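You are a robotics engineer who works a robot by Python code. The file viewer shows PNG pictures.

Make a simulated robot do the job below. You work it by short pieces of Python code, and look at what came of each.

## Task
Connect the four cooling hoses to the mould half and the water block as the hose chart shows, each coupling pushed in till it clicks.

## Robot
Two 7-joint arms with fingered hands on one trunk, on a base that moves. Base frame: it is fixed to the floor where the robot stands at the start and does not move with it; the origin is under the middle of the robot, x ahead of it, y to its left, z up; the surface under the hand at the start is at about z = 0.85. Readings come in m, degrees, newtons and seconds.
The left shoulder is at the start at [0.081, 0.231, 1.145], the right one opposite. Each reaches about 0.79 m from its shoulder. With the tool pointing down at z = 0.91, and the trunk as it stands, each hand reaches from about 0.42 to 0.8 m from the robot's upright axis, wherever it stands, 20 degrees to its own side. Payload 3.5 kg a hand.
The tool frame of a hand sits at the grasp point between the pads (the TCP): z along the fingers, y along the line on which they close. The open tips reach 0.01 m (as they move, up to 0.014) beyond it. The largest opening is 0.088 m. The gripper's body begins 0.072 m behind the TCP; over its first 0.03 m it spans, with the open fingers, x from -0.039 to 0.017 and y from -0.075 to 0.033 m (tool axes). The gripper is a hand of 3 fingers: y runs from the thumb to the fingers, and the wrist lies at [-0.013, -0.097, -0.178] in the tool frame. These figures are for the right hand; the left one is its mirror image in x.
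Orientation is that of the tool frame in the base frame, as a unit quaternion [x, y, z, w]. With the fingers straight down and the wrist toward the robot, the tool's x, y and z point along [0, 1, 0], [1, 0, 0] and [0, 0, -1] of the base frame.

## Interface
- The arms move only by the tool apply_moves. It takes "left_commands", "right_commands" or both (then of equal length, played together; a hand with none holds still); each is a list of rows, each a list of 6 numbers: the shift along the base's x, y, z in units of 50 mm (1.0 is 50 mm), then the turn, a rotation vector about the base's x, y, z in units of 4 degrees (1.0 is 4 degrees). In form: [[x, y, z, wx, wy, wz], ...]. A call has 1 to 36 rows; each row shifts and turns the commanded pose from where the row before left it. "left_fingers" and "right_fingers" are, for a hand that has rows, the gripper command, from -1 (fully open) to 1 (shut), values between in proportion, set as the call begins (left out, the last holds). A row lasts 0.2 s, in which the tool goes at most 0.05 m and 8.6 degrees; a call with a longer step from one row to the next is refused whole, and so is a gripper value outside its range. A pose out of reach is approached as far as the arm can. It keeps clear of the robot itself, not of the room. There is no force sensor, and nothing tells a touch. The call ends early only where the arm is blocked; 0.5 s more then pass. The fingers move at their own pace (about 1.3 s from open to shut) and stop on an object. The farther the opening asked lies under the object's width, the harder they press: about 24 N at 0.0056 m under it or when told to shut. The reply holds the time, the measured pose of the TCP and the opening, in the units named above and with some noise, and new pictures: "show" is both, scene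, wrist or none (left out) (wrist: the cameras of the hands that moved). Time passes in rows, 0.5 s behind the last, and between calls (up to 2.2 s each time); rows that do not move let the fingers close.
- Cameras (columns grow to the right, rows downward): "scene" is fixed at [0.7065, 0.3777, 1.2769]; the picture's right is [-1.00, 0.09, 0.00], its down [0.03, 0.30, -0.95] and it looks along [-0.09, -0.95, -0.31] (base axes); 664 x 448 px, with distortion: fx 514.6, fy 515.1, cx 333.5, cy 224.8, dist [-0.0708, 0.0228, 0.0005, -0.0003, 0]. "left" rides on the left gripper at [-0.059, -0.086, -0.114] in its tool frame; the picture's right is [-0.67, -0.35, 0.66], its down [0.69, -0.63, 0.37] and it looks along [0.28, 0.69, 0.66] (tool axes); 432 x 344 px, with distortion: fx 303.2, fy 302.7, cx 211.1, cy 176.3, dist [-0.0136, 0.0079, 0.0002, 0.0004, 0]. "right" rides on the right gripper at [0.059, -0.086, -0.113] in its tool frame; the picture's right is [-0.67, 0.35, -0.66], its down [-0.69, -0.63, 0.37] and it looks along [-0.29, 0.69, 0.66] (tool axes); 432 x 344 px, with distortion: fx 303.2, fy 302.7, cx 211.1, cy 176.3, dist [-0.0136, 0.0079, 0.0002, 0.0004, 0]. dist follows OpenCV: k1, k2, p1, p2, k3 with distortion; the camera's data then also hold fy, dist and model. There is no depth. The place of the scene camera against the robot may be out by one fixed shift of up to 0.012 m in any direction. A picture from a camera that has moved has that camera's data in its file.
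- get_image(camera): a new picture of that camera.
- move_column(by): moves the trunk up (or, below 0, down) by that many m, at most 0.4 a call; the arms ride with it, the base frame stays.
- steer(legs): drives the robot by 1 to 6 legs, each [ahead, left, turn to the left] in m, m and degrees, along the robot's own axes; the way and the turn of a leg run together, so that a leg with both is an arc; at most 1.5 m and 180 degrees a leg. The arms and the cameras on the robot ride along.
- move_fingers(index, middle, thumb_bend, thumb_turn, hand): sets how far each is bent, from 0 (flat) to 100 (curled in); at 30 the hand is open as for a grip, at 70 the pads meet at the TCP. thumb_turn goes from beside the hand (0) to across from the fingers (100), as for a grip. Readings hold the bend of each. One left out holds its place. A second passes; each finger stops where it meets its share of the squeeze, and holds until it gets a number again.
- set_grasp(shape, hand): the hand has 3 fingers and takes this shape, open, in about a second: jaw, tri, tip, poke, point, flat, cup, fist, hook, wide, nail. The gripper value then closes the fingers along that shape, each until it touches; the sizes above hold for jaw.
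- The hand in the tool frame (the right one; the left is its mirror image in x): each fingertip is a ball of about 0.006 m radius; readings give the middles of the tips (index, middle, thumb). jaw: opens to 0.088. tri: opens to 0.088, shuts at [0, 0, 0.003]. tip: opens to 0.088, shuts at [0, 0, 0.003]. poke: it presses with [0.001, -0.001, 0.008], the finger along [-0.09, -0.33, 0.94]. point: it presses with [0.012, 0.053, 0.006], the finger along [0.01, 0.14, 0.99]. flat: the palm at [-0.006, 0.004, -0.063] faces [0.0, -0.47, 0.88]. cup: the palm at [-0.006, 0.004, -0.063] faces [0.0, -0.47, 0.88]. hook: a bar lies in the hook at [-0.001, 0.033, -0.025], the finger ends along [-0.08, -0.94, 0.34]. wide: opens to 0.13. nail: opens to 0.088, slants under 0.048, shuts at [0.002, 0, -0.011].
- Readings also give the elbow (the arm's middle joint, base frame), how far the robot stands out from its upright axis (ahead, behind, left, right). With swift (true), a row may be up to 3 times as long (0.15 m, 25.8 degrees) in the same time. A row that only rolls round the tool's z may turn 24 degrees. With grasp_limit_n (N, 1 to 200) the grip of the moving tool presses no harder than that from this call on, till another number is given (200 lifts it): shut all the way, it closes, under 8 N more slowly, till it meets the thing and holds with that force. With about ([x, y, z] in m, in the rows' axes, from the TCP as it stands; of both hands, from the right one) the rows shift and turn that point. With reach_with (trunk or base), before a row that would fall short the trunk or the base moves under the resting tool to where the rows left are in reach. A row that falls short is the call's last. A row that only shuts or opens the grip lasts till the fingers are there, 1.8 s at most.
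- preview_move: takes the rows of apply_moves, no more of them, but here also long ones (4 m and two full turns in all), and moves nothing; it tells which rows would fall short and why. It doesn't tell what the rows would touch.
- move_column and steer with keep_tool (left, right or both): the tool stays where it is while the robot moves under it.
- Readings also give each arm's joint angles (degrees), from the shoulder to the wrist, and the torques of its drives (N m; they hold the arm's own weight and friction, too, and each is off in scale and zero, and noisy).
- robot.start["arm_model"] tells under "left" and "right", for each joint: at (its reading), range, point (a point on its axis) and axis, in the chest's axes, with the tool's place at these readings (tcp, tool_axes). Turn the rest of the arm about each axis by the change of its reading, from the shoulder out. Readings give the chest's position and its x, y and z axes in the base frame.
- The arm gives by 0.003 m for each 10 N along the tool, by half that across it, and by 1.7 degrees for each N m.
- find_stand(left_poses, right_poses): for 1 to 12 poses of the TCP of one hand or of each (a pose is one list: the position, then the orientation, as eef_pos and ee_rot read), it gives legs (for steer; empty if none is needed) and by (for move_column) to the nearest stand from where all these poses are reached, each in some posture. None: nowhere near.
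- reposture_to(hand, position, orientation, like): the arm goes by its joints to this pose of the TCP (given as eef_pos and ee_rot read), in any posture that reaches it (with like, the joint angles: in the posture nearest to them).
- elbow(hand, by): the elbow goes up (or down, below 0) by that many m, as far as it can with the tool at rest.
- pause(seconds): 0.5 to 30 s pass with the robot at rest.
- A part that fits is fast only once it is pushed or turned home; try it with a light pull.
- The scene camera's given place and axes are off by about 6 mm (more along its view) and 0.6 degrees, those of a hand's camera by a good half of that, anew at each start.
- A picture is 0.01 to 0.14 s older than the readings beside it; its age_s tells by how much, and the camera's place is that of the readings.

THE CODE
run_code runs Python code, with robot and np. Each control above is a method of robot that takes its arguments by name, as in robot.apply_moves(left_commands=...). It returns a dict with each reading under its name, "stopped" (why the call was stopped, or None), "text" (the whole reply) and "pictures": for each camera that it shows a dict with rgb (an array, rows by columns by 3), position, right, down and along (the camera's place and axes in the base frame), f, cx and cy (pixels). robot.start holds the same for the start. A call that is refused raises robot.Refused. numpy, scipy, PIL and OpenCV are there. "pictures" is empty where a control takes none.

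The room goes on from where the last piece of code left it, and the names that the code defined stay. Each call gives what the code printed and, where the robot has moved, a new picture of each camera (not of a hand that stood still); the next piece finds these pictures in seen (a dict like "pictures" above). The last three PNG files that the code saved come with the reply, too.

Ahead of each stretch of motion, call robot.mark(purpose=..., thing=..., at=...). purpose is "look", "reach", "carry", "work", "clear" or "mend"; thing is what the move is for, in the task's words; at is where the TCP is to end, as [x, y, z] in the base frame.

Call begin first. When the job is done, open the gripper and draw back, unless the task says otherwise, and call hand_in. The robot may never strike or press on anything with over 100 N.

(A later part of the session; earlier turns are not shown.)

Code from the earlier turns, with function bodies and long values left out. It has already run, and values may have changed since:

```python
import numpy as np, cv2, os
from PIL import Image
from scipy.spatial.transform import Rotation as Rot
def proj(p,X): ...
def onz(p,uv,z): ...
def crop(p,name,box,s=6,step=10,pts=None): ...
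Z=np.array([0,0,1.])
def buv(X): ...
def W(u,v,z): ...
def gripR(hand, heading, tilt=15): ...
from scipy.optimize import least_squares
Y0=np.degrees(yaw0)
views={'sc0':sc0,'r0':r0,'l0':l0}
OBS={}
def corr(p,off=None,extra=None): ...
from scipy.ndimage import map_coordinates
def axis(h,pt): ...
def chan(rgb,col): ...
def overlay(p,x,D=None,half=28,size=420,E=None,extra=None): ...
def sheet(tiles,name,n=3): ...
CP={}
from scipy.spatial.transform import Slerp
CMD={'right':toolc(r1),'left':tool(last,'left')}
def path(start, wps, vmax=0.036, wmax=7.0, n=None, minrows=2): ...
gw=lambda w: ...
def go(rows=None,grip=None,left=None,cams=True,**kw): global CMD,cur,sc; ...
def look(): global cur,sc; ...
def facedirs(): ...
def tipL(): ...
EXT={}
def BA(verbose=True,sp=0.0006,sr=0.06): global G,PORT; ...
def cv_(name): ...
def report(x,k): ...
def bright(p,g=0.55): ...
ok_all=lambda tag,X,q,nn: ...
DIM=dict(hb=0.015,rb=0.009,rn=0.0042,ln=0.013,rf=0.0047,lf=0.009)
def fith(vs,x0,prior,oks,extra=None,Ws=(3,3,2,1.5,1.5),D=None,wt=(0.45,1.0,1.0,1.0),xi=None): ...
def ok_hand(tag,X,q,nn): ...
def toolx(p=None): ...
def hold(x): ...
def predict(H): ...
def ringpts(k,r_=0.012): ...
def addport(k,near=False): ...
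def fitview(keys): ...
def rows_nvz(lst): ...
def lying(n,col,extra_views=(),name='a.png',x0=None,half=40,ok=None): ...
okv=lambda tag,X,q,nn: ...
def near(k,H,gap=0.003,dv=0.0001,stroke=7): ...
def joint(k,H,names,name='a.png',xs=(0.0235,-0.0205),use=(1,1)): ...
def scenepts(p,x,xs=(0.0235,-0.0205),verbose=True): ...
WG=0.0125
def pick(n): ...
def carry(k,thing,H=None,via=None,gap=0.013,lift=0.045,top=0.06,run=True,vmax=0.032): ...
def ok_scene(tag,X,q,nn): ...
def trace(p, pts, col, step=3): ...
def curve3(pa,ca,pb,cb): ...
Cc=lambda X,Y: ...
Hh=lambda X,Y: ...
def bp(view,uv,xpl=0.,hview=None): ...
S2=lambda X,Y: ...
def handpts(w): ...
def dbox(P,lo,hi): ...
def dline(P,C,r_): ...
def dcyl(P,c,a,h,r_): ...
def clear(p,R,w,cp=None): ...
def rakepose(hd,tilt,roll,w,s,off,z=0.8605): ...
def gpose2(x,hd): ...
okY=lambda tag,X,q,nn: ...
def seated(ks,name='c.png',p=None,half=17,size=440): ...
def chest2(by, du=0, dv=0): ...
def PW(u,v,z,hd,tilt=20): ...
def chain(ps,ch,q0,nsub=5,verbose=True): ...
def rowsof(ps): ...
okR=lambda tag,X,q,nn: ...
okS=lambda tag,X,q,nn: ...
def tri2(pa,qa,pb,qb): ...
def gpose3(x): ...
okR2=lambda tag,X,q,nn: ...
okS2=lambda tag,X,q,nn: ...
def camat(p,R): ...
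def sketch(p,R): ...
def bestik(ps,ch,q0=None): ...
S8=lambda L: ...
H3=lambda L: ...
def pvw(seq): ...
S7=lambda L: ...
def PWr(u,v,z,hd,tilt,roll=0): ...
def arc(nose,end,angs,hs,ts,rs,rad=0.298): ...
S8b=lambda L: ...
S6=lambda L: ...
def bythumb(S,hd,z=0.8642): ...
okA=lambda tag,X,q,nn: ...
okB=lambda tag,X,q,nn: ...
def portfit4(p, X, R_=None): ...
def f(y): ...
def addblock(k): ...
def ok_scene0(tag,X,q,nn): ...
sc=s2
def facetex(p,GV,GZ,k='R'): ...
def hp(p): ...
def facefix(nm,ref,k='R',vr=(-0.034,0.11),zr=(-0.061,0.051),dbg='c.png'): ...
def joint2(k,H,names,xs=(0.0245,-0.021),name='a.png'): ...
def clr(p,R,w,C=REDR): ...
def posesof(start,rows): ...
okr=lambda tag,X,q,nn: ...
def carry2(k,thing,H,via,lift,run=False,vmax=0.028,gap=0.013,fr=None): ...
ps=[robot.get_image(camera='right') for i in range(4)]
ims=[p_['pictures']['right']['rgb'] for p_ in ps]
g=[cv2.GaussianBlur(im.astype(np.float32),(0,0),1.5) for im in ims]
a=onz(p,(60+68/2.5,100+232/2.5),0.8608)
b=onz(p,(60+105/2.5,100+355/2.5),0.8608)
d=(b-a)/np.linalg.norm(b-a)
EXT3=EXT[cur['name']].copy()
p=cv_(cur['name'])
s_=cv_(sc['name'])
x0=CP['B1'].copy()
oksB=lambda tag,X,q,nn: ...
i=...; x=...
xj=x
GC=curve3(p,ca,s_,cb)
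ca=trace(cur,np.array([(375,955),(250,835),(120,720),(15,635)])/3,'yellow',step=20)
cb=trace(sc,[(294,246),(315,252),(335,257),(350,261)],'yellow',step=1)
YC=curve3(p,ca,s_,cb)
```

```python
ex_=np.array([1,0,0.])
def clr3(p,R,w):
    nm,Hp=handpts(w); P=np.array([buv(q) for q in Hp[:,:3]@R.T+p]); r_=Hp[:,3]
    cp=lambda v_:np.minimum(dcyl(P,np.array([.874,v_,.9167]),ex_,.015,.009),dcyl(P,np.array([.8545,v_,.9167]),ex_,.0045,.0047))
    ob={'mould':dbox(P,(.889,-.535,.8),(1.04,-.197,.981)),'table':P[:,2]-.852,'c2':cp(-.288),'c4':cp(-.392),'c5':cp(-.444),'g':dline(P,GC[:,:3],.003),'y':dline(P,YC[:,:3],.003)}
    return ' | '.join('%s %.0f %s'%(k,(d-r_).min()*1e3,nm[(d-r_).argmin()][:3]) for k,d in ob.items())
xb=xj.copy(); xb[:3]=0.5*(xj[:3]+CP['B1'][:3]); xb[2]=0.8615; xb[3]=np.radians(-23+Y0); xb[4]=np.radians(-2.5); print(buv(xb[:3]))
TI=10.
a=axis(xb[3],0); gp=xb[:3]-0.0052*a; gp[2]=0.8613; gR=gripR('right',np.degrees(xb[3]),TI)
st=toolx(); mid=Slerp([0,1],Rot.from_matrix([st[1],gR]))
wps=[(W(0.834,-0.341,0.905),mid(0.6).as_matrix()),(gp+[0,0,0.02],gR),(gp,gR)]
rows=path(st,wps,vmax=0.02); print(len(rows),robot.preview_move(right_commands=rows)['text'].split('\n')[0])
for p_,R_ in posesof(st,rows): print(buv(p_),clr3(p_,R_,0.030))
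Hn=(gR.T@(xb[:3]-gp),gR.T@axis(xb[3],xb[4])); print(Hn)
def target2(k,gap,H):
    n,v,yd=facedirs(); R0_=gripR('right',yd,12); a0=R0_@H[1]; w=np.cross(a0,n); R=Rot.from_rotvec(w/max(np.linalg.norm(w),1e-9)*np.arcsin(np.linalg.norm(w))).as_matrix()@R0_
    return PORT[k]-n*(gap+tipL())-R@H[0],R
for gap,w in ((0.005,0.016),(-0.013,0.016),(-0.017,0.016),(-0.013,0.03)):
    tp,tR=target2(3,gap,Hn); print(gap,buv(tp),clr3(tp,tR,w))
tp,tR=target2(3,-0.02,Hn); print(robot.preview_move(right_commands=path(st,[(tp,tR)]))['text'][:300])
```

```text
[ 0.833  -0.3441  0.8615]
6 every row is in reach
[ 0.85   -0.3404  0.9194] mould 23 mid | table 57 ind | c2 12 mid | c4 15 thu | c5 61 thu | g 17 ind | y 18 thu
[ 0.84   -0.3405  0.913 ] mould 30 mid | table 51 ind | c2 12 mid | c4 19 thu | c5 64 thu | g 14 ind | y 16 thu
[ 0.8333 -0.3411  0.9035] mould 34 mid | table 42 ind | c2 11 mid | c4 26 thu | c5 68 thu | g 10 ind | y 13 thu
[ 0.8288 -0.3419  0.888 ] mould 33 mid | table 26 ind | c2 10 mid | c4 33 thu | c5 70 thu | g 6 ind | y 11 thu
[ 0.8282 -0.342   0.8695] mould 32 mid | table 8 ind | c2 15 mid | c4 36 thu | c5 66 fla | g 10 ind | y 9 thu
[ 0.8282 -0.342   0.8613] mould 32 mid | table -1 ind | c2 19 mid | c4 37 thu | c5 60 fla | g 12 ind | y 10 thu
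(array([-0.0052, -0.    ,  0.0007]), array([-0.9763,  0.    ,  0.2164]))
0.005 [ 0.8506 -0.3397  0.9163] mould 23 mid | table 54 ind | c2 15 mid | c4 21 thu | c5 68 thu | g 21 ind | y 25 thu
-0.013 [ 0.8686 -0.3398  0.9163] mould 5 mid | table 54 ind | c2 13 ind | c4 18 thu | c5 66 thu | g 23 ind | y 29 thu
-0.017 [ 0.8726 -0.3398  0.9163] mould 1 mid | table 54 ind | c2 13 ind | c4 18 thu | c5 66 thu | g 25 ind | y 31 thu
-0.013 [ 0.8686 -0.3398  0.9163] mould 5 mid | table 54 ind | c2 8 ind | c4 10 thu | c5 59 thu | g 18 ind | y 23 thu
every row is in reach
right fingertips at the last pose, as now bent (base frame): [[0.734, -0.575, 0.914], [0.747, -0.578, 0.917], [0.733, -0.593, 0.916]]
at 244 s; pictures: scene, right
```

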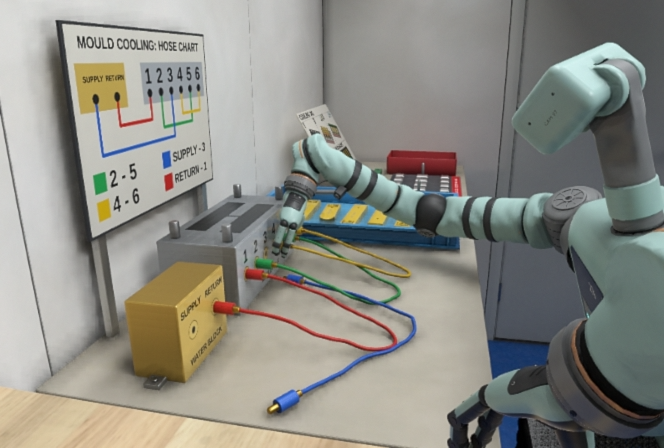

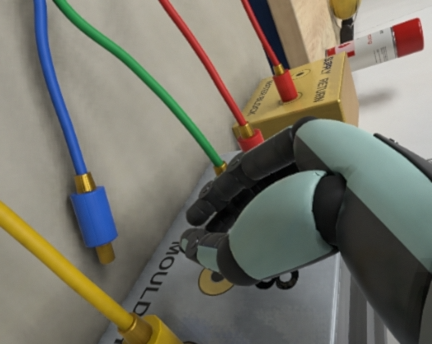

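```python
gp=xb[:3]-0.0058*a; gp[2]=0.8613
wps=[(W(0.834,-0.341,0.905),mid(0.6).as_matrix()),(gp+[0,0,0.02],gR),(gp,gR)]
rows=path(st,wps,vmax=0.02); CMD['right']=st
robot.mark(purpose='mend',thing='blue hose coupling',at=list(map(float,gp))); go(rows,grip=gw(0.030)); fitview([])
t,R=toolx(); print('off',np.round(R.T@(t-gp)*1e3,1),buv(t))
p=cv_(cur['name']); s_=cv_(sc['name'])
x,i=fith([p,cv_('r108'),cv_('sc108')],xb,np.array([.004,.004,.001,.1,.03]),[lambda tag,X,q,nn:tag!='rim' and okv(tag,X,q,nn) and q[1]<240,lambda tag,X,q,nn:tag!='rim',oksB],Ws=(5,4,3,2,1.5),wt=(.5,.5,.7)); print(buv(x[:3]),np.degrees(x[3])-Y0,np.degrees(x[4]),i['n'],i['med']); report(x,3); print(hold(x))
sheet([overlay(bright(p),x,half=60,size=600,E=i['E'][0]),overlay(s_,x,half=22,size=600)],'a.png',2)
```

```text
r109 t 245.7 stopped None uvz [ 0.8285 -0.3418  0.8623] err mm [0.8 0.1 1. ] deg [ 0.08  0.15 -0.14] w 0.0302
  tips [[0.0049, 0.0205, 0.0036], [-0.0083, 0.0212, 0.0026], [-0.0003, -0.0207, 0.002]] q [71.4, 53.5, -24.1, 87.5, 109.3, -95.5, -4.9] tau [13.71, 6.87, 5.27, 1.8, 0.17, 0.22, 0.07]
view fix mm [ 0.29 -0.11  0.32] cost 0.0
off [-1.1  0.8 -0.9] [ 0.8288 -0.3415  0.8623]
[ 0.8325 -0.3452  0.8628] -21.720208136727255 -5.092377047618972 [128, 254, 20] [0.37, 0.27, 0.29]
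tip rel port: gap 30.2 left -15.83 up -56.37 mm; yaw -21.4 pitch -5.1
  fingers (along,left,up) mm [[-8.2, 22.3, -5.7], [4.3, 22.7, -1.3], [-4.6, -19.0, -2.9]] radial [23.1 22.8 19.2]
(array([-0.0049, -0.002 ,  0.0003]), array([-0.966 ,  0.0246,  0.2574]))
at 246 s; pictures: scene, right, a.png
```

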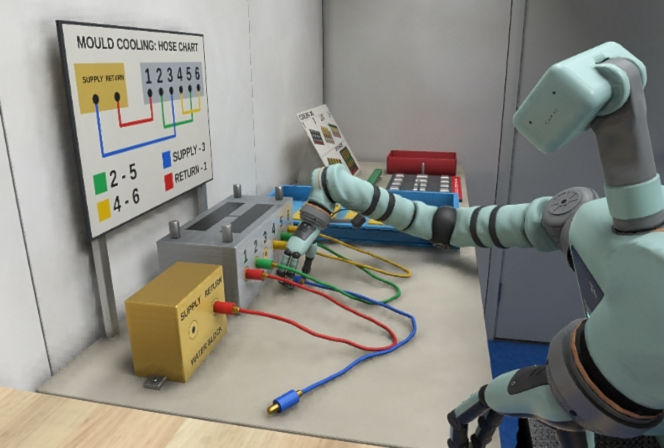

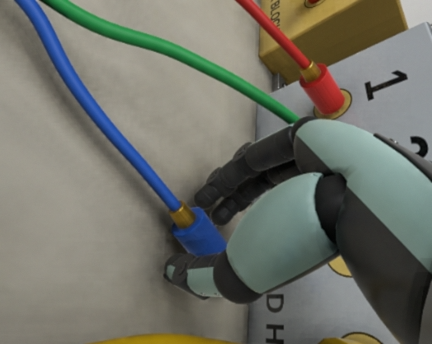

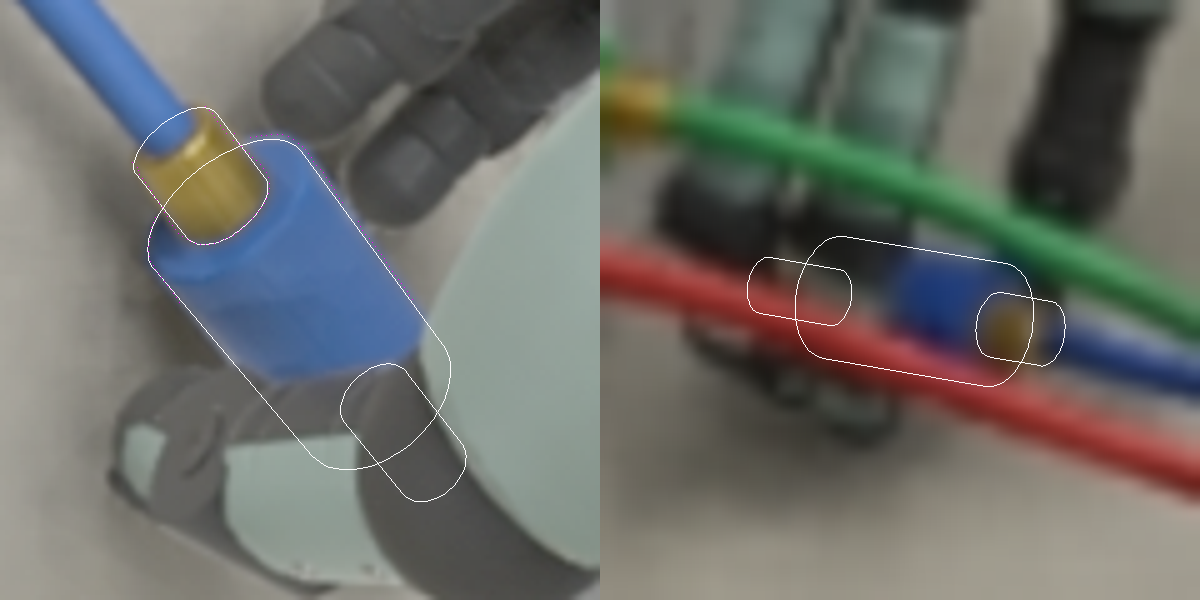

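```python
go([[0]*6],grip=gw(WG)); fitview([])
p=cv_(cur['name']); s_=cv_(sc['name'])
x0=predict((np.array([-0.005,0.0,0.001]),np.array([-0.972,0,0.235])))
x,i=fith([p,s_],x0,np.array([.003,.003,.002,.08,.05]),[ok_hand,lambda tag,X,q,nn:tag=='fer' and X[0]<-DIM['hb']-0.003 and nn[1]<0.5],wt=(.45,.7)); print(buv(x[:3]),np.degrees(x[3])-Y0,np.degrees(x[4]),i['n'],i['med']); report(x,3); print(hold(x))
sheet([overlay(bright(p),x,half=60,size=600,E=i['E'][0]),overlay(s_,x,half=22,size=600,E=i['E'][1])],'a.png',2)
```

```text
r110 t 247.2 stopped None uvz [ 0.8285 -0.3417  0.8628] err mm [0.9 0.1 1.5] deg [ 0.04  0.11 -0.07] w 0.0149
  tips [[0.0051, 0.0117, 0.0041], [-0.0099, 0.0122, 0.0026], [0.0008, -0.0117, 0.0019]] q [71.5, 53.6, -24.1, 87.5, 109.3, -95.6, -5.0] tau [13.55, 6.6, 5.27, 1.69, 0.13, 0.27, 0.06]
view fix mm [ 0.25 -0.13  0.32] cost 0.0
[ 0.8322 -0.3436  0.864 ] -24.912058199912874 -8.396814063701543 [126, 4] [0.19, 0.49]
tip rel port: gap 31.4 left -15.60 up -56.82 mm; yaw -24.6 pitch -8.4
  fingers (along,left,up) mm [[-7.8, 11.8, -7.3], [5.9, 12.8, -1.2], [-3.7, -11.5, -3.7]] radial [13.9 12.8 12.1]
(array([-0.0041, -0.0008, -0.0004]), array([-0.949 , -0.0319,  0.3136]))
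at 247 s; pictures: scene, right, a.png
```

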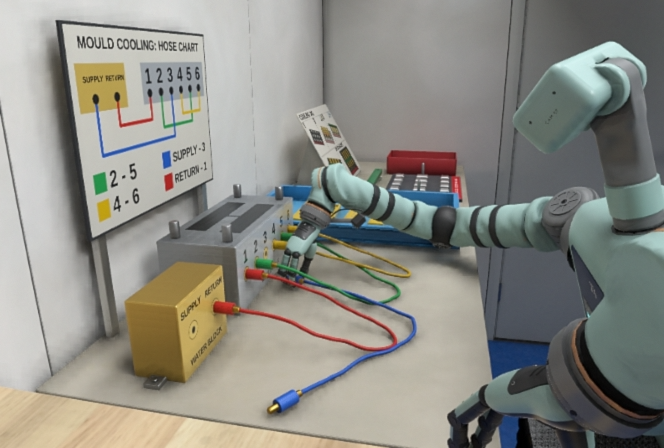

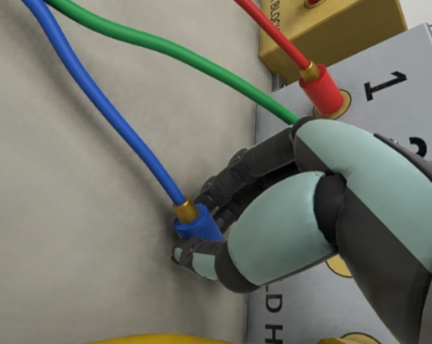

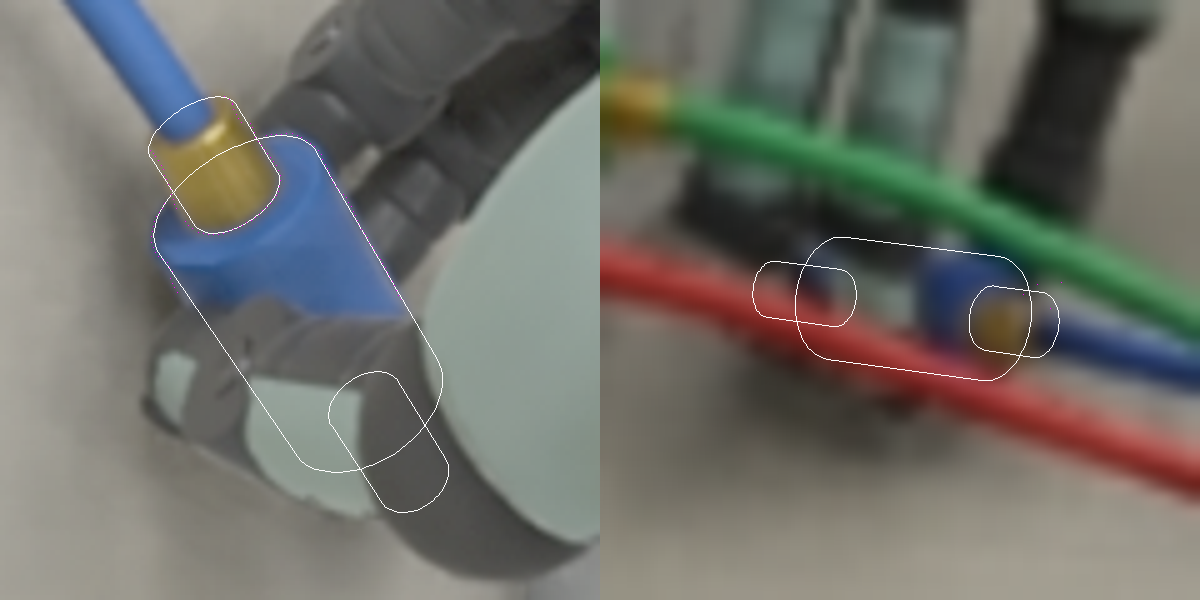

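```python
ax_=np.array([-0.963,-0.02,0.268]); H=(np.array([-0.0045,-0.0005,0.0003]),ax_/np.linalg.norm(ax_))
n,v,_=facedirs(); st=toolx(); CMD['right']=st; tp,tR=target2(3,0.008,H); mid=Slerp([0,1],Rot.from_matrix([st[1],tR]))
wps=[(st[0]+[0,0,0.02],mid(0.25).as_matrix()),(tp-0.016*n+[0,0,-0.006],mid(0.9).as_matrix()),(tp-0.009*n,tR)]
rows=path(st,wps,vmax=0.018,wmax=6)+rows_nvz([(5.5,0,0),(3.5,0,0)])
pv=robot.preview_move(right_commands=rows+rows_nvz([(30,0,0)]))['text'].split('\n')[0]; print(len(rows),pv)
for p_,R_ in posesof(st,rows): print(buv(p_),clr3(p_,R_,0.016))
assert pv.startswith('every')
robot.mark(purpose='carry',thing='blue hose coupling',at=list(map(float,tp))); go(rows)
fitview([])
try:
    addport(3,True); fitview([3])
except Exception as e: print('no ring',e)
for it in range(3):
    x=joint(3,H,[cur['name']],xs=(0.0245,-0.0205)); H=hold(x)
scenepts(cv_(sc['name']),x,(0.0245,-0.0205))
p=cv_(cur['name']); sheet([overlay(bright(p),x,half=80,size=900,extra=ringpts(3))],'b.png',1)
```

```text
8 every row is in reach
[ 0.8289 -0.3414  0.87  ] mould 35 mid | table 8 ind | c2 19 mid | c4 35 thu | c5 66 fla | g 14 ind | y 12 thu
[ 0.8289 -0.3414  0.8847] mould 38 mid | table 23 ind | c2 16 mid | c4 33 thu | c5 72 thu | g 12 ind | y 15 thu
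[ 0.8292 -0.3409  0.8944] mould 40 mid | table 32 ind | c2 16 mid | c4 31 thu | c5 72 thu | g 14 ind | y 18 thu
[ 0.8305 -0.34    0.9025] mould 41 mid | table 40 ind | c2 17 mid | c4 30 thu | c5 72 thu | g 17 ind | y 21 thu
[ 0.8336 -0.3391  0.9115] mould 40 mid | table 49 ind | c2 19 mid | c4 28 thu | c5 72 thu | g 20 ind | y 25 thu
[ 0.8393 -0.3392  0.9158] mould 34 mid | table 54 ind | c2 18 mid | c4 26 thu | c5 71 thu | g 22 ind | y 26 thu
[ 0.8448 -0.3392  0.9158] mould 29 mid | table 54 ind | c2 16 mid | c4 24 thu | c5 69 thu | g 21 ind | y 26 thu
[ 0.8483 -0.3393  0.9158] mould 25 mid | table 54 ind | c2 15 mid | c4 22 thu | c5 68 thu | g 21 ind | y 25 thu
  moving right 14
r111 t 249.3 stopped None uvz [ 0.8477 -0.3383  0.9173] err mm [-0.6  1.   1.5] deg [-0.16  0.26 -0.08] w 0.0143
  tips [[0.0051, 0.0117, 0.0041], [-0.0099, 0.0122, 0.0026], [0.0006, -0.0137, 0.0013]] q [82.4, 50.2, -23.5, 72.0, 125.9, -109.6, -27.9] tau [14.27, 6.61, 4.97, 2.15, 0.16, 0.37, 0.04]
view fix mm [-0.65  0.51  0.83] cost 0.0
port 3 [234.3377 283.4936] [-0.08  1.94] 45 0.028
view fix mm [-1.4   0.27  0.97] cost 1.5
[119, 13] [0.21, 0.2] [-0.2  0.6]
tip rel port: gap 8.4 left 0.06 up -1.90 mm; yaw -1.5 pitch -2.8
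  fingers (along,left,up) mm [[-8.9, 11.9, -4.7], [4.8, 13.1, 1.4], [-4.4, -13.3, -0.5]] radial [12.8 13.2 13.3]
  hold (array([-0.0049, -0.0006,  0.0006]), array([-0.9495, -0.0455,  0.3103]))
[119, 13] [0.22, 0.19] [-0.2  0.6]
tip rel port: gap 8.4 left 0.04 up -1.91 mm; yaw -1.6 pitch -2.9
  fingers (along,left,up) mm [[-8.9, 11.9, -4.7], [4.8, 13.1, 1.4], [-4.4, -13.3, -0.5]] radial [12.8 13.2 13.3]
  hold (array([-0.0049, -0.0007,  0.0006]), array([-0.9494, -0.0458,  0.3107]))
[119, 13] [0.22, 0.19] [-0.2  0.6]
tip rel port: gap 8.4 left 0.04 up -1.91 mm; yaw -1.6 pitch -2.9
  fingers (along,left,up) mm [[-8.9, 11.9, -4.7], [4.8, 13.1, 1.4], [-4.4, -13.3, -0.5]] radial [12.8 13.2 13.3]
  hold (array([-0.0049, -0.0007,  0.0006]), array([-0.9494, -0.0457,  0.3107]))
   scene pt b 0.0245 [271.21 254.27] off -0.02 width px 3.7
   scene pt b -0.0205 [292.94 255.09] off 0.09 width px 4.07
at 250 s; pictures: scene, right, a.png, b.png
```

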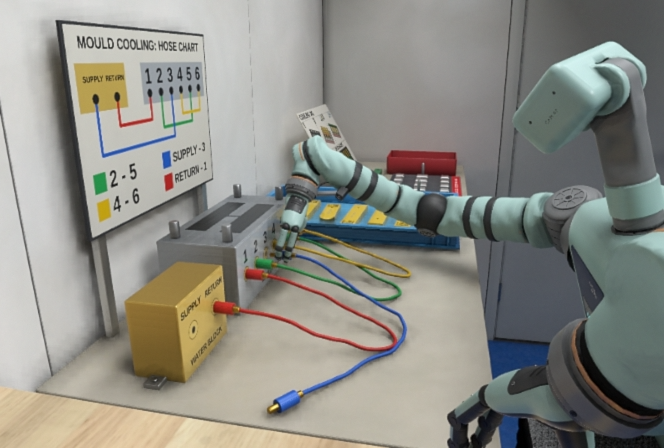

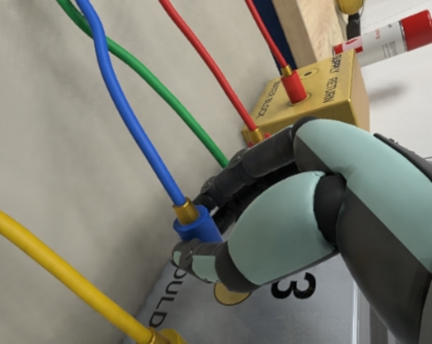

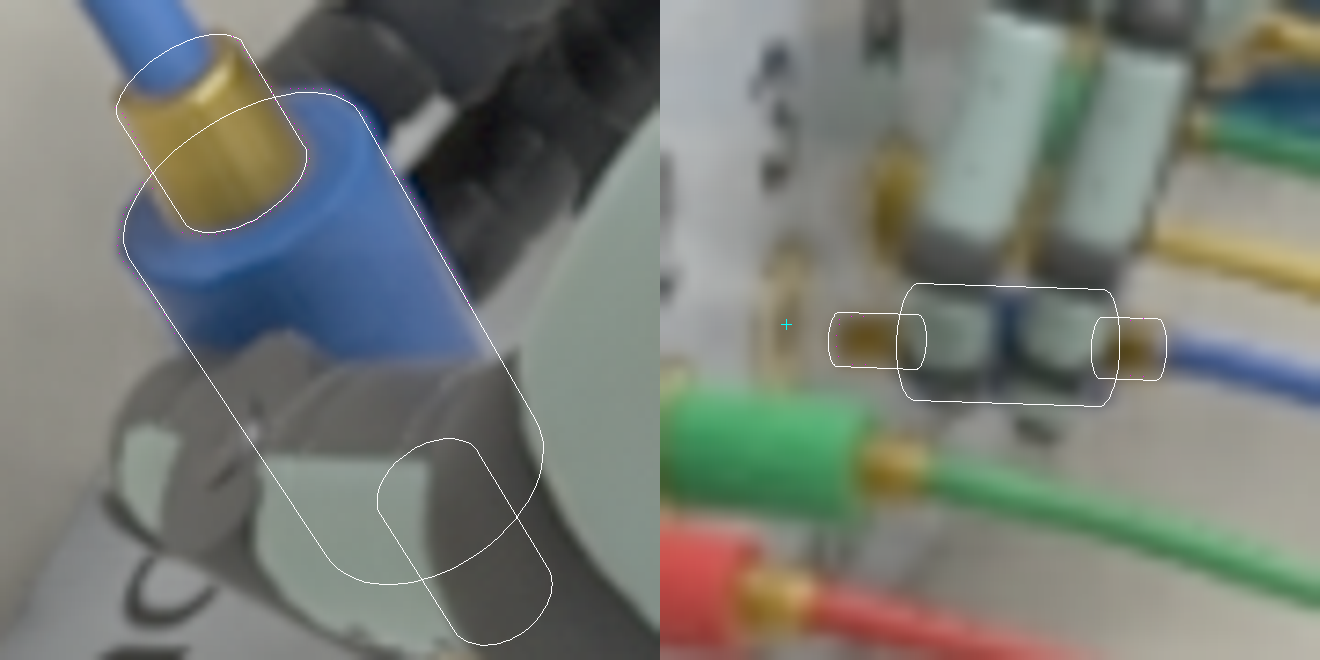

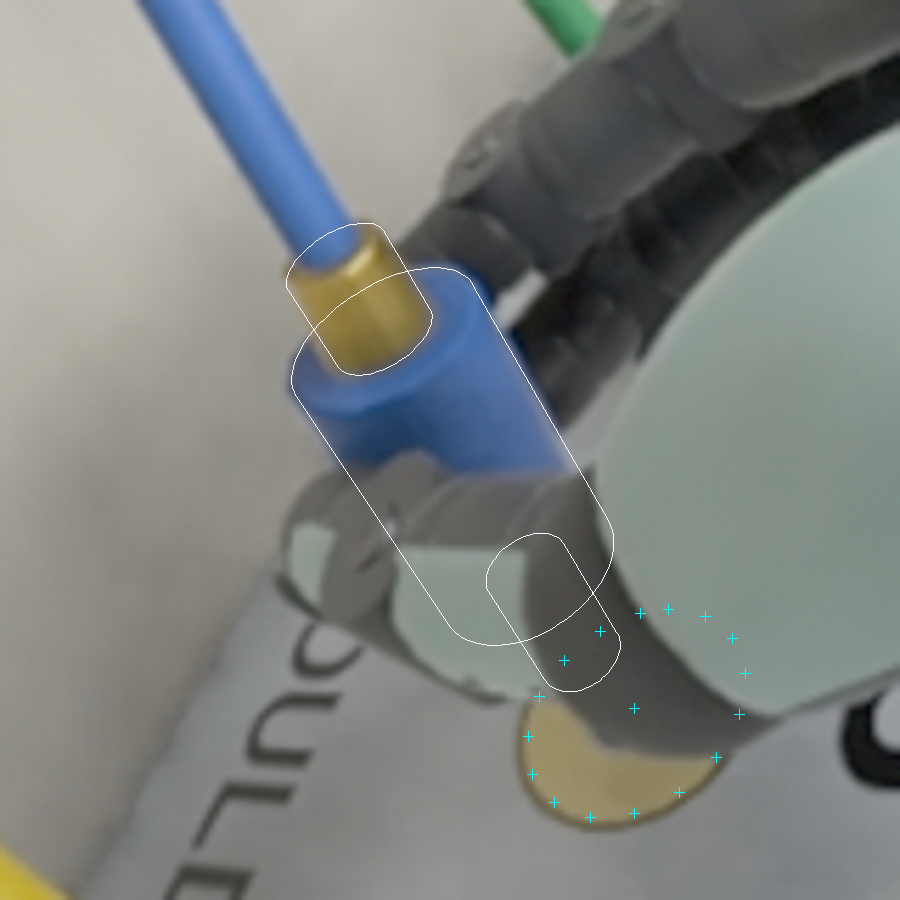

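```python
prev=cur['name']; near(3,H,gap=0.003,stroke=4)
fitview([])
try:
    addport(3,True); fitview([3])
except Exception as e: print('no ring',e)
for it in range(3):
    x=joint(3,H,[cur['name']],xs=(0.0235,-0.0205)); H=hold(x)
scenepts(cv_(sc['name']),x,(0.0235,-0.0205))
p=cv_(cur['name']); sheet([overlay(bright(p),x,half=80,size=900,extra=ringpts(3))],'b.png',1)
```

```text
moving right 48
  moving right 67
  moving right 64
  moving right 45
  moving scene 16
r112 t 250.6 stopped None uvz [ 0.853  -0.3409  0.9166] err mm [ 0.1 -1.7  0.8] deg [ 0.16 -0.31 -0.33] w 0.0145
  tips [[0.0056, 0.0126, 0.0026], [-0.0084, 0.0125, 0.0029], [-0.0002, -0.013, 0.0023]] q [81.3, 49.9, -21.9, 72.6, 124.1, -108.3, -31.4] tau [14.61, 6.03, 4.69, 2.27, 0.2, 0.32, 0.05]
view fix mm [-0.19 -0.1   0.45] cost 0.0
port 3 [227.1435 276.7424] [-1.37  1.03] 28 0.041
view fix mm [-0.36 -0.81  0.7 ] cost 1.4
[119, 14] [0.18, 0.18] [0.  0.6]
tip rel port: gap 3.8 left -2.58 up -1.85 mm; yaw -3.4 pitch -6.2
  fingers (along,left,up) mm [[-9.1, 11.6, -6.6], [3.7, 12.8, -1.1], [-1.5, -13.3, -3.6]] radial [13.4 12.9 13.8]
  hold (array([-0.005 , -0.0009, -0.0004]), array([-0.9041, -0.0989,  0.4157]))
[115, 12] [0.2, 0.15] [-0.   0.6]
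tip rel port: gap 3.6 left -2.61 up -1.86 mm; yaw -3.7 pitch -6.0
  fingers (along,left,up) mm [[-9.4, 11.4, -6.5], [3.4, 12.7, -1.0], [-1.6, -13.5, -3.5]] radial [13.1 12.7 13.9]
  hold (array([-0.0051, -0.0007, -0.0002]), array([-0.9054, -0.1046,  0.4115]))
[114, 12] [0.19, 0.26] [-0.   0.7]
tip rel port: gap 3.5 left -2.61 up -1.86 mm; yaw -3.9 pitch -5.9
  fingers (along,left,up) mm [[-9.5, 11.3, -6.4], [3.3, 12.6, -1.0], [-1.7, -13.6, -3.4]] radial [13.  12.7 14. ]
  hold (array([-0.0052, -0.0007, -0.0001]), array([-0.906 , -0.1067,  0.4095]))
   scene pt b 0.0235 [269.73 253.56] off -0.0 width px 3.66
   scene pt b -0.0205 [290.48 253.58] off 0.14 width px 3.42
at 254 s; pictures: scene, right, a.png, b.png
```

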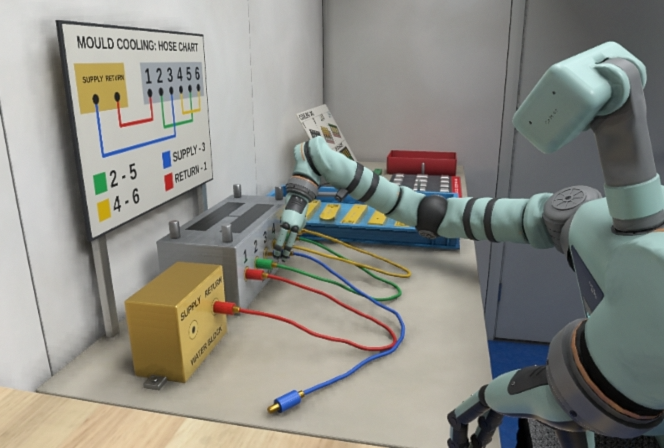

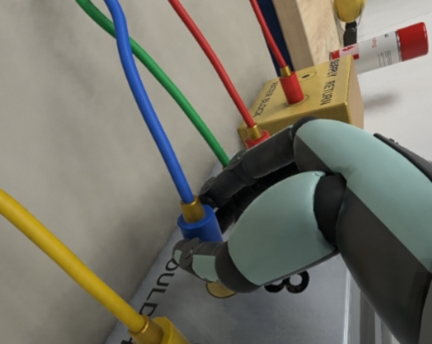

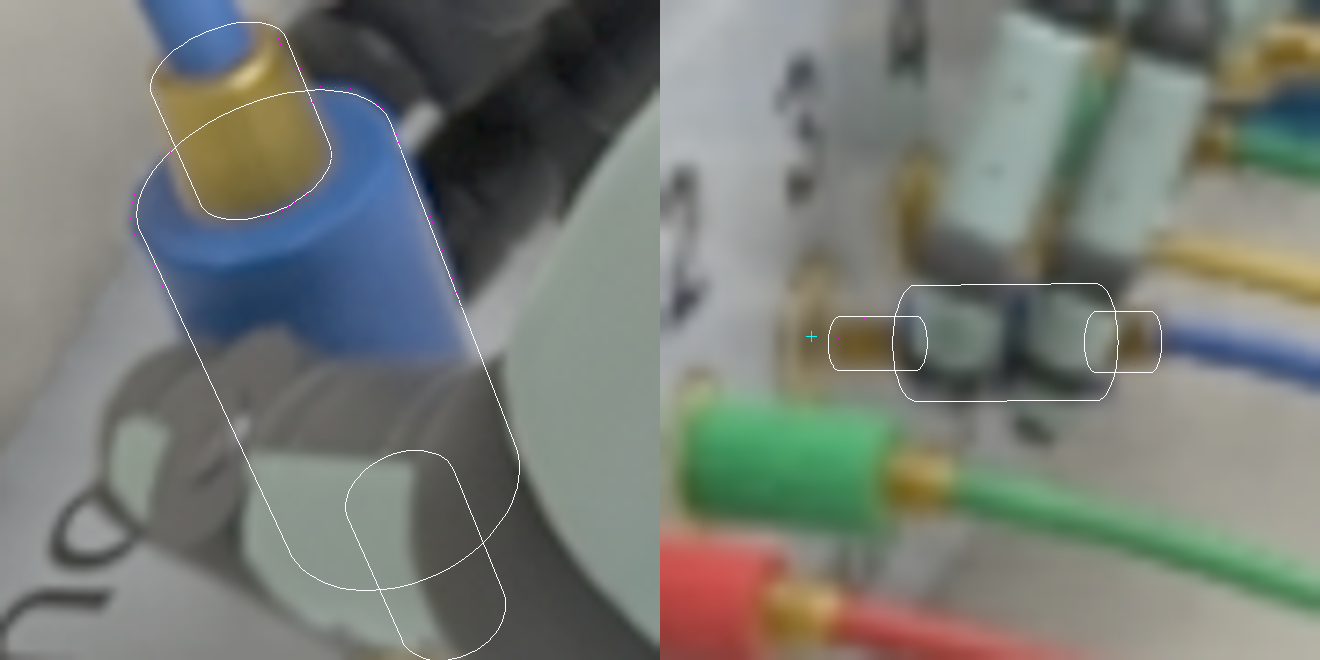

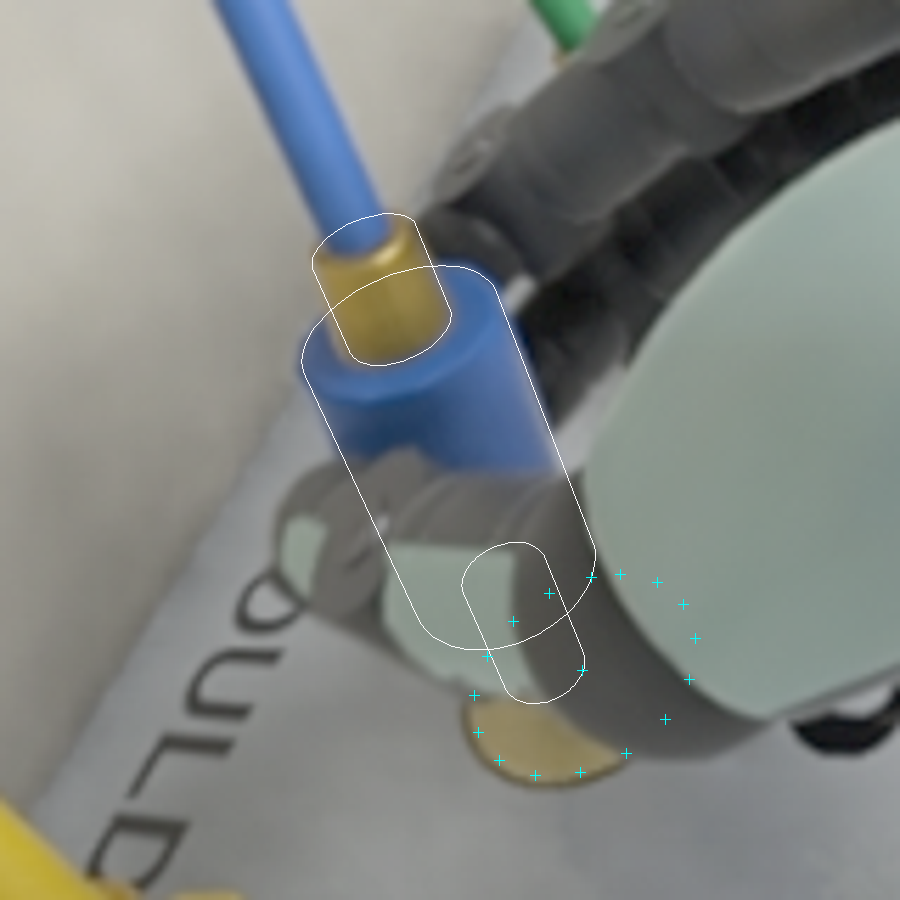

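```python
import time
t0=time.time(); ps=[robot.get_image(camera='right')['pictures']['right'] for i in range(3)]; print(time.time()-t0,[q.get('age_s') for q in ps])
ims=[seen['right']['rgb']]+[q['rgb'] for q in ps]
g=[cv2.GaussianBlur(im.astype(np.float32),(0,0),1.) for im in ims]; print([float(abs(a-g[-1]*a.mean()/g[-1].mean()).max()) for a in g])
df=lambda a,b:np.clip(128+3*(a-b*a.mean()/b.mean()),0,255).astype(np.uint8)
Image.fromarray(np.vstack([np.hstack([ims[0],ims[-1]]),np.hstack([df(g[1],g[2]),df(g[2],g[3])])])).resize((1296,1032),Image.LANCZOS).save('a.png')
```

```text
1.055100917816162 [0.052, 0.052, 0.052]
[3.3453369140625, 3.1375064849853516, 3.0287036895751953, 1.52587890625e-05]
at 254 s; pictures: a.png
```

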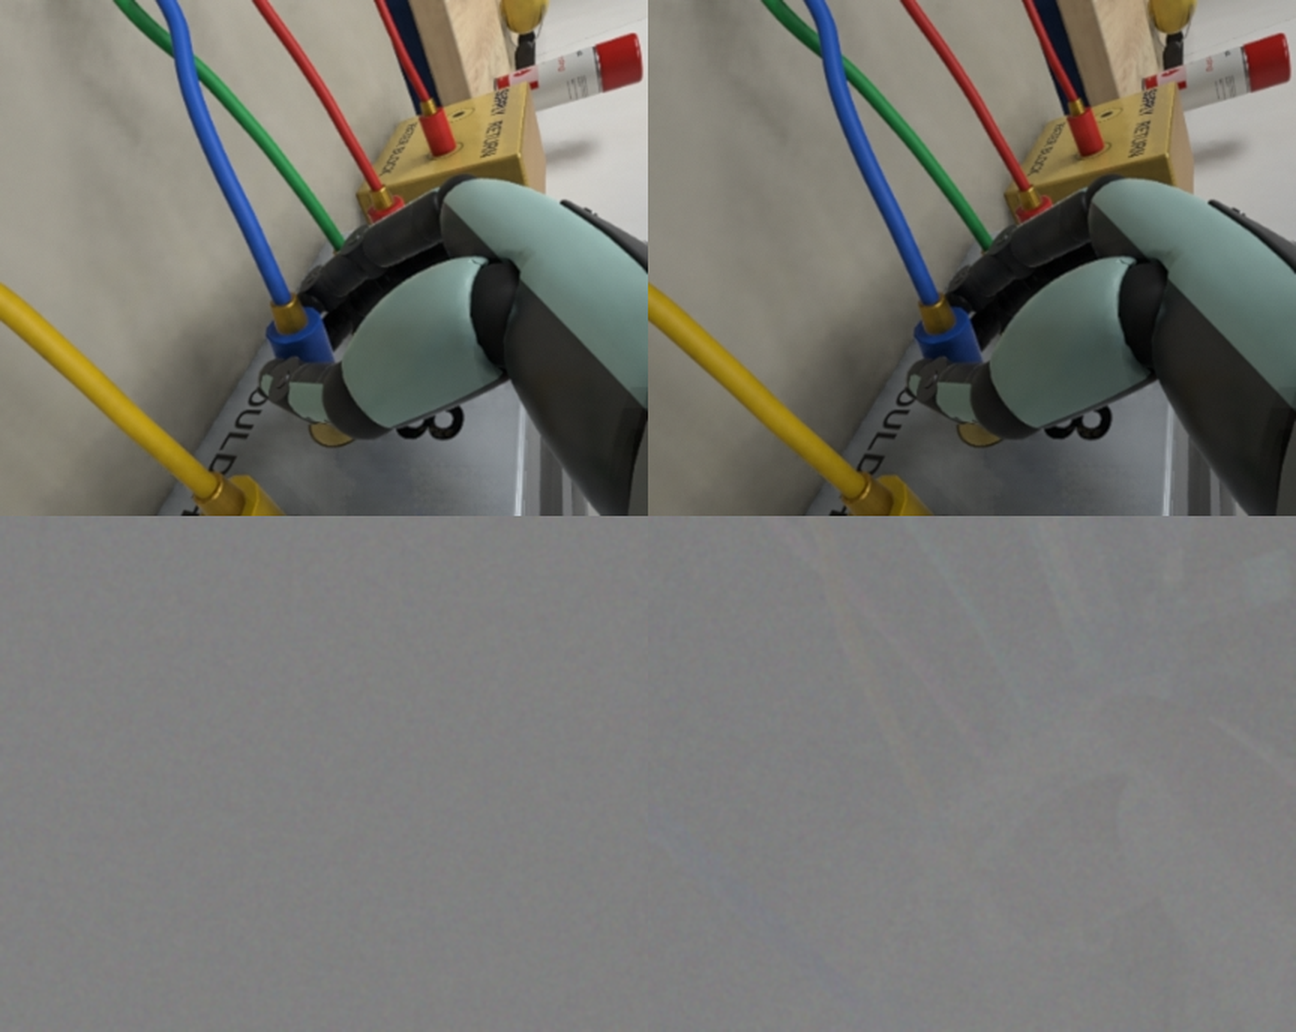

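```python
look(); fitview([]); e_free=EXT[cur['name']].copy()
addport(3,True); fitview([3])
for it in range(3):
    x=joint(3,H,[cur['name']],xs=(0.0235,-0.0205)); H=hold(x)
scenepts(cv_(sc['name']),x,(0.0235,-0.0205))
p=cv_(cur['name']); sheet([overlay(bright(p),x,half=80,size=900,extra=ringpts(3))],'b.png',1)
```

```text
r113 t 250.6 stopped None uvz [ 0.853  -0.3409  0.9166] err mm [ 0.1 -1.7  0.8] deg [ 0.16 -0.31 -0.33] w 0.0145
  tips [[0.0056, 0.0126, 0.0026], [-0.0084, 0.0125, 0.0029], [-0.0002, -0.013, 0.0023]] q [81.3, 49.9, -21.9, 72.6, 124.1, -108.3, -31.4] tau [14.61, 6.03, 4.69, 2.27, 0.2, 0.32, 0.05]
view fix mm [-0.19 -0.1   0.45] cost 0.0
port 3 [227.096  276.7314] [-1.36  1.  ] 29 0.037
view fix mm [-0.34 -0.81  0.69] cost 1.4
[116, 10] [0.22, 0.19] [-0.1  0.7]
tip rel port: gap 3.4 left -2.77 up -1.92 mm; yaw -4.5 pitch -6.1
  fingers (along,left,up) mm [[-9.8, 11.0, -6.6], [2.9, 12.5, -1.0], [-1.7, -13.8, -3.5]] radial [12.8 12.5 14.2]
  hold (array([-0.0054, -0.0005, -0.0001]), array([-0.9031, -0.1186,  0.4126]))
[113, 11] [0.24, 0.16] [-0.1  0.8]
tip rel port: gap 3.2 left -2.74 up -1.91 mm; yaw -4.8 pitch -5.8
  fingers (along,left,up) mm [[-10.1, 10.8, -6.4], [2.7, 12.4, -0.9], [-1.8, -13.9, -3.4]] radial [12.6 12.4 14.3]
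  hold (array([-0.0055, -0.0004,  0.0001]), array([-0.9046, -0.1227,  0.4082]))
[113, 10] [0.26, 0.19] [-0.2  0.8]
tip rel port: gap 3.0 left -2.71 up -1.90 mm; yaw -4.9 pitch -5.6
  fingers (along,left,up) mm [[-10.3, 10.7, -6.3], [2.5, 12.3, -0.9], [-2.0, -14.0, -3.3]] radial [12.4 12.3 14.4]
  hold (array([-0.0057, -0.0003,  0.0002]), array([-0.9057, -0.1251,  0.4051]))
   scene pt b 0.0235 [269.49 253.55] off -0.02 width px 3.65
   scene pt b -0.0205 [290.1  253.89] off 0.21 width px 2.9
at 254 s; pictures: a.png, b.png
```

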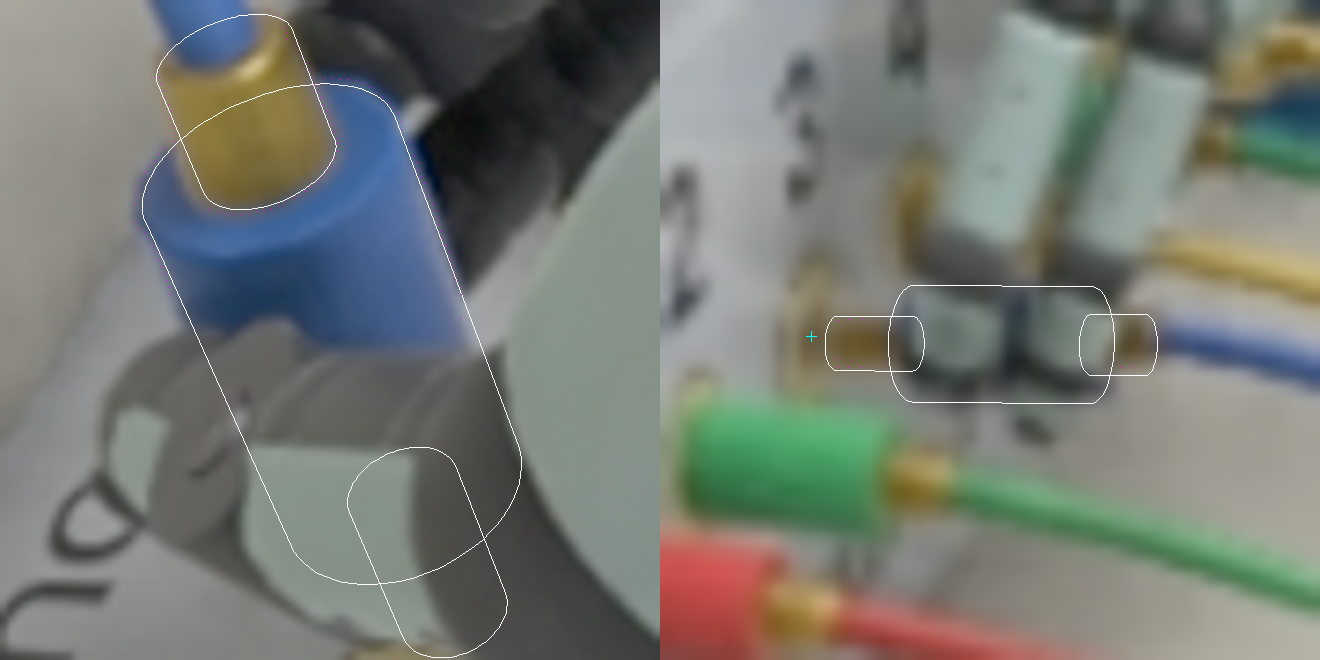

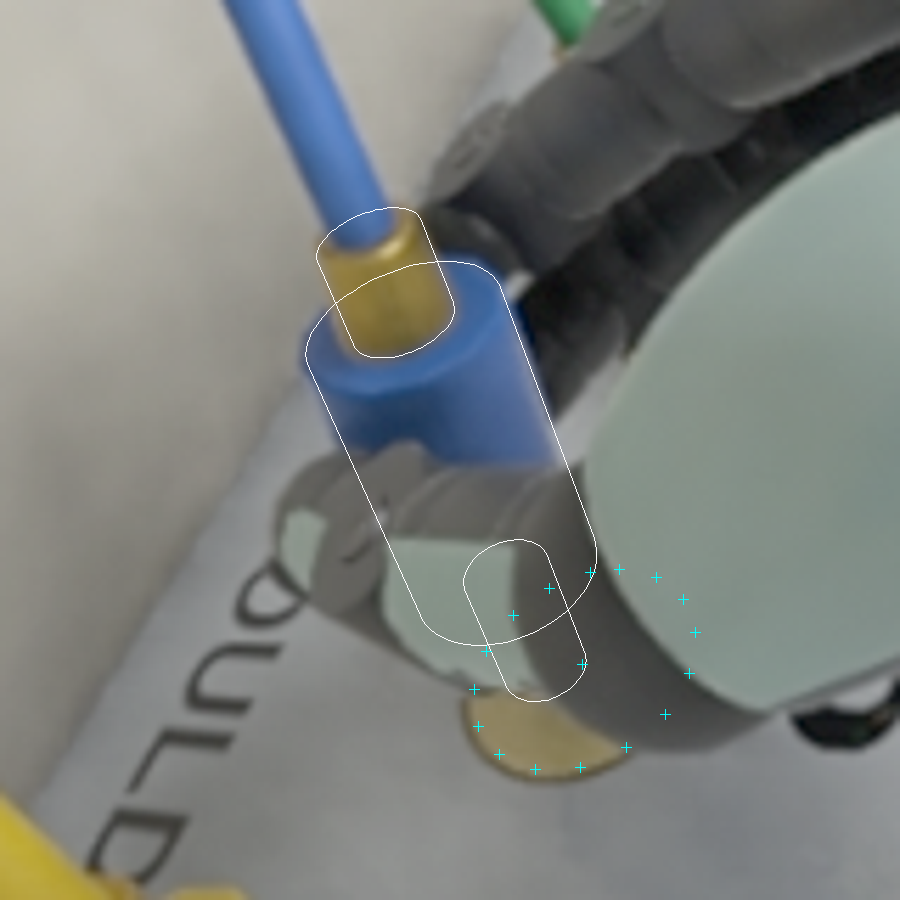

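```python
HM=np.ones((344,432),np.uint8); cv2.fillPoly(HM,[np.array([(168,250),(160,215),(160,195),(190,185),(215,165),(245,140),(290,112),(432,130),(432,344),(385,344),(335,265),(300,274),(262,290),(240,293),(215,284),(190,276),(168,265)])],0)
def hpg(p):
    rgb=p['rgb'].astype(np.float32); lum=rgb.mean(2); ye=cv2.dilate(((chan(rgb,'yellow')/np.maximum(lum,1)>0.6)).astype(np.uint8),np.ones((7,7),np.uint8))
    m=(HM*(1-ye)).astype(np.float32); bg=cv2.GaussianBlur(lum*m,(0,0),5)/np.maximum(cv2.GaussianBlur(m,(0,0),5),1e-3); return cv2.GaussianBlur(lum/np.maximum(bg,1)-1,(0,0),0.7),m
def regface(nm,ref,k=3,vr=(-0.07,0.02),zr=(-0.06,0.055),dbg=None,e0=None):
    n,v,_=facedirs(); GV,GZ=np.meshgrid(np.arange(*vr,0.0004),np.arange(*zr,0.0004)); P=(PORT[k]+GV[...,None]*v+GZ[...,None]*Z).reshape(-1,3)
    (Ia,Ma),(Ib,Mb)=hpg(views[ref]),hpg(views[nm]); sm=lambda I,uv:map_coordinates(I,[uv[:,1],uv[:,0]],order=1,cval=0.)
    e0=EXT[nm].copy() if e0 is None else e0; ua=proj(cv_(ref),P); ub=proj(cv_(nm),P); A_=sm(Ia,ua); ok=(sm(Ma,ua)>0.99)&(sm(cv2.erode(Mb,np.ones((5,5),np.uint8)),ub)>0.99)
    ok&=cv2.dilate((A_.reshape(GV.shape)<-0.15).astype(np.uint8),np.ones((7,7),np.uint8)).ravel()>0; P1=P[ok]; A1=A_[ok]
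    def f(e): return np.r_[(sm(Ib,proj(corr(views[nm],extra=e),P1))-A1)/0.06*np.sqrt(150/len(A1)),(e[:3]-e0[:3])/0.0008,e[3:]/np.radians(0.1)]
    s=least_squares(lambda y:f(y*1e-3),e0*1e3,jac=lambda y:np.stack([(f((y+d)*1e-3)-f((y-d)*1e-3))/0.2 for d in np.eye(6)*0.1],1),loss='soft_l1'); e=s.x*1e-3
    print(ref,'->',nm,np.round(e[:3]*1e3,2),np.round(np.degrees(e[3:]),3),'port px',np.round(proj(corr(views[nm],extra=e),PORT[k])[0],2),'n',len(A1),'cost',round(0.5*(f(e0)**2).sum(),1),'->',round(s.cost,1))
    if dbg:
        B_=sm(Ib,proj(corr(views[nm],extra=e),P)); im=np.stack([A_,B_,B_],1).reshape(*GV.shape,3)*ok.reshape(GV.shape)[...,None]; Image.fromarray(np.clip(200+250*im[::-1,::-1],0,255).astype(np.uint8)).resize((GV.shape[1]*3,GV.shape[0]*3)).save(dbg)
    return e
print('now',proj(cv_(cur['name']),PORT[3])[0],OBS[(cur['name'],3)])
EXT['r108']=EXT3
es=[regface(cur['name'],r_,dbg='c.png' if r_=='r106' else None) for r_ in ('r106','r108','r111')]
for r_ in ('r106','r108','r111'): print(r_,proj(cv_(r_),PORT[3])[0],OBS[(r_,3)])
```

```text
now [227.0818 276.6675] [227.096  276.7314]
r106 -> r113 [-0.26 -0.99  0.47] [ 0.04  -0.01   0.017] port px [226.96 276.88] n 3002 cost 84.5 -> 39.0
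r108 -> r113 [-0.44 -0.69  0.42] [0.064 0.02  0.013] port px [227.12 276.47] n 2772 cost 168.4 -> 113.7
r111 -> r113 [-0.21 -0.78  0.43] [ 0.087 -0.01   0.06 ] port px [226.94 276.75] n 3027 cost 79.9 -> 42.9
r106 [228.0433 282.7722] [228.0241 282.7764]
r108 [218.8827 274.3215] [218.8485 274.3792]
r111 [234.27   283.4725] [234.3377 283.4936]
at 254 s; pictures: c.png
```

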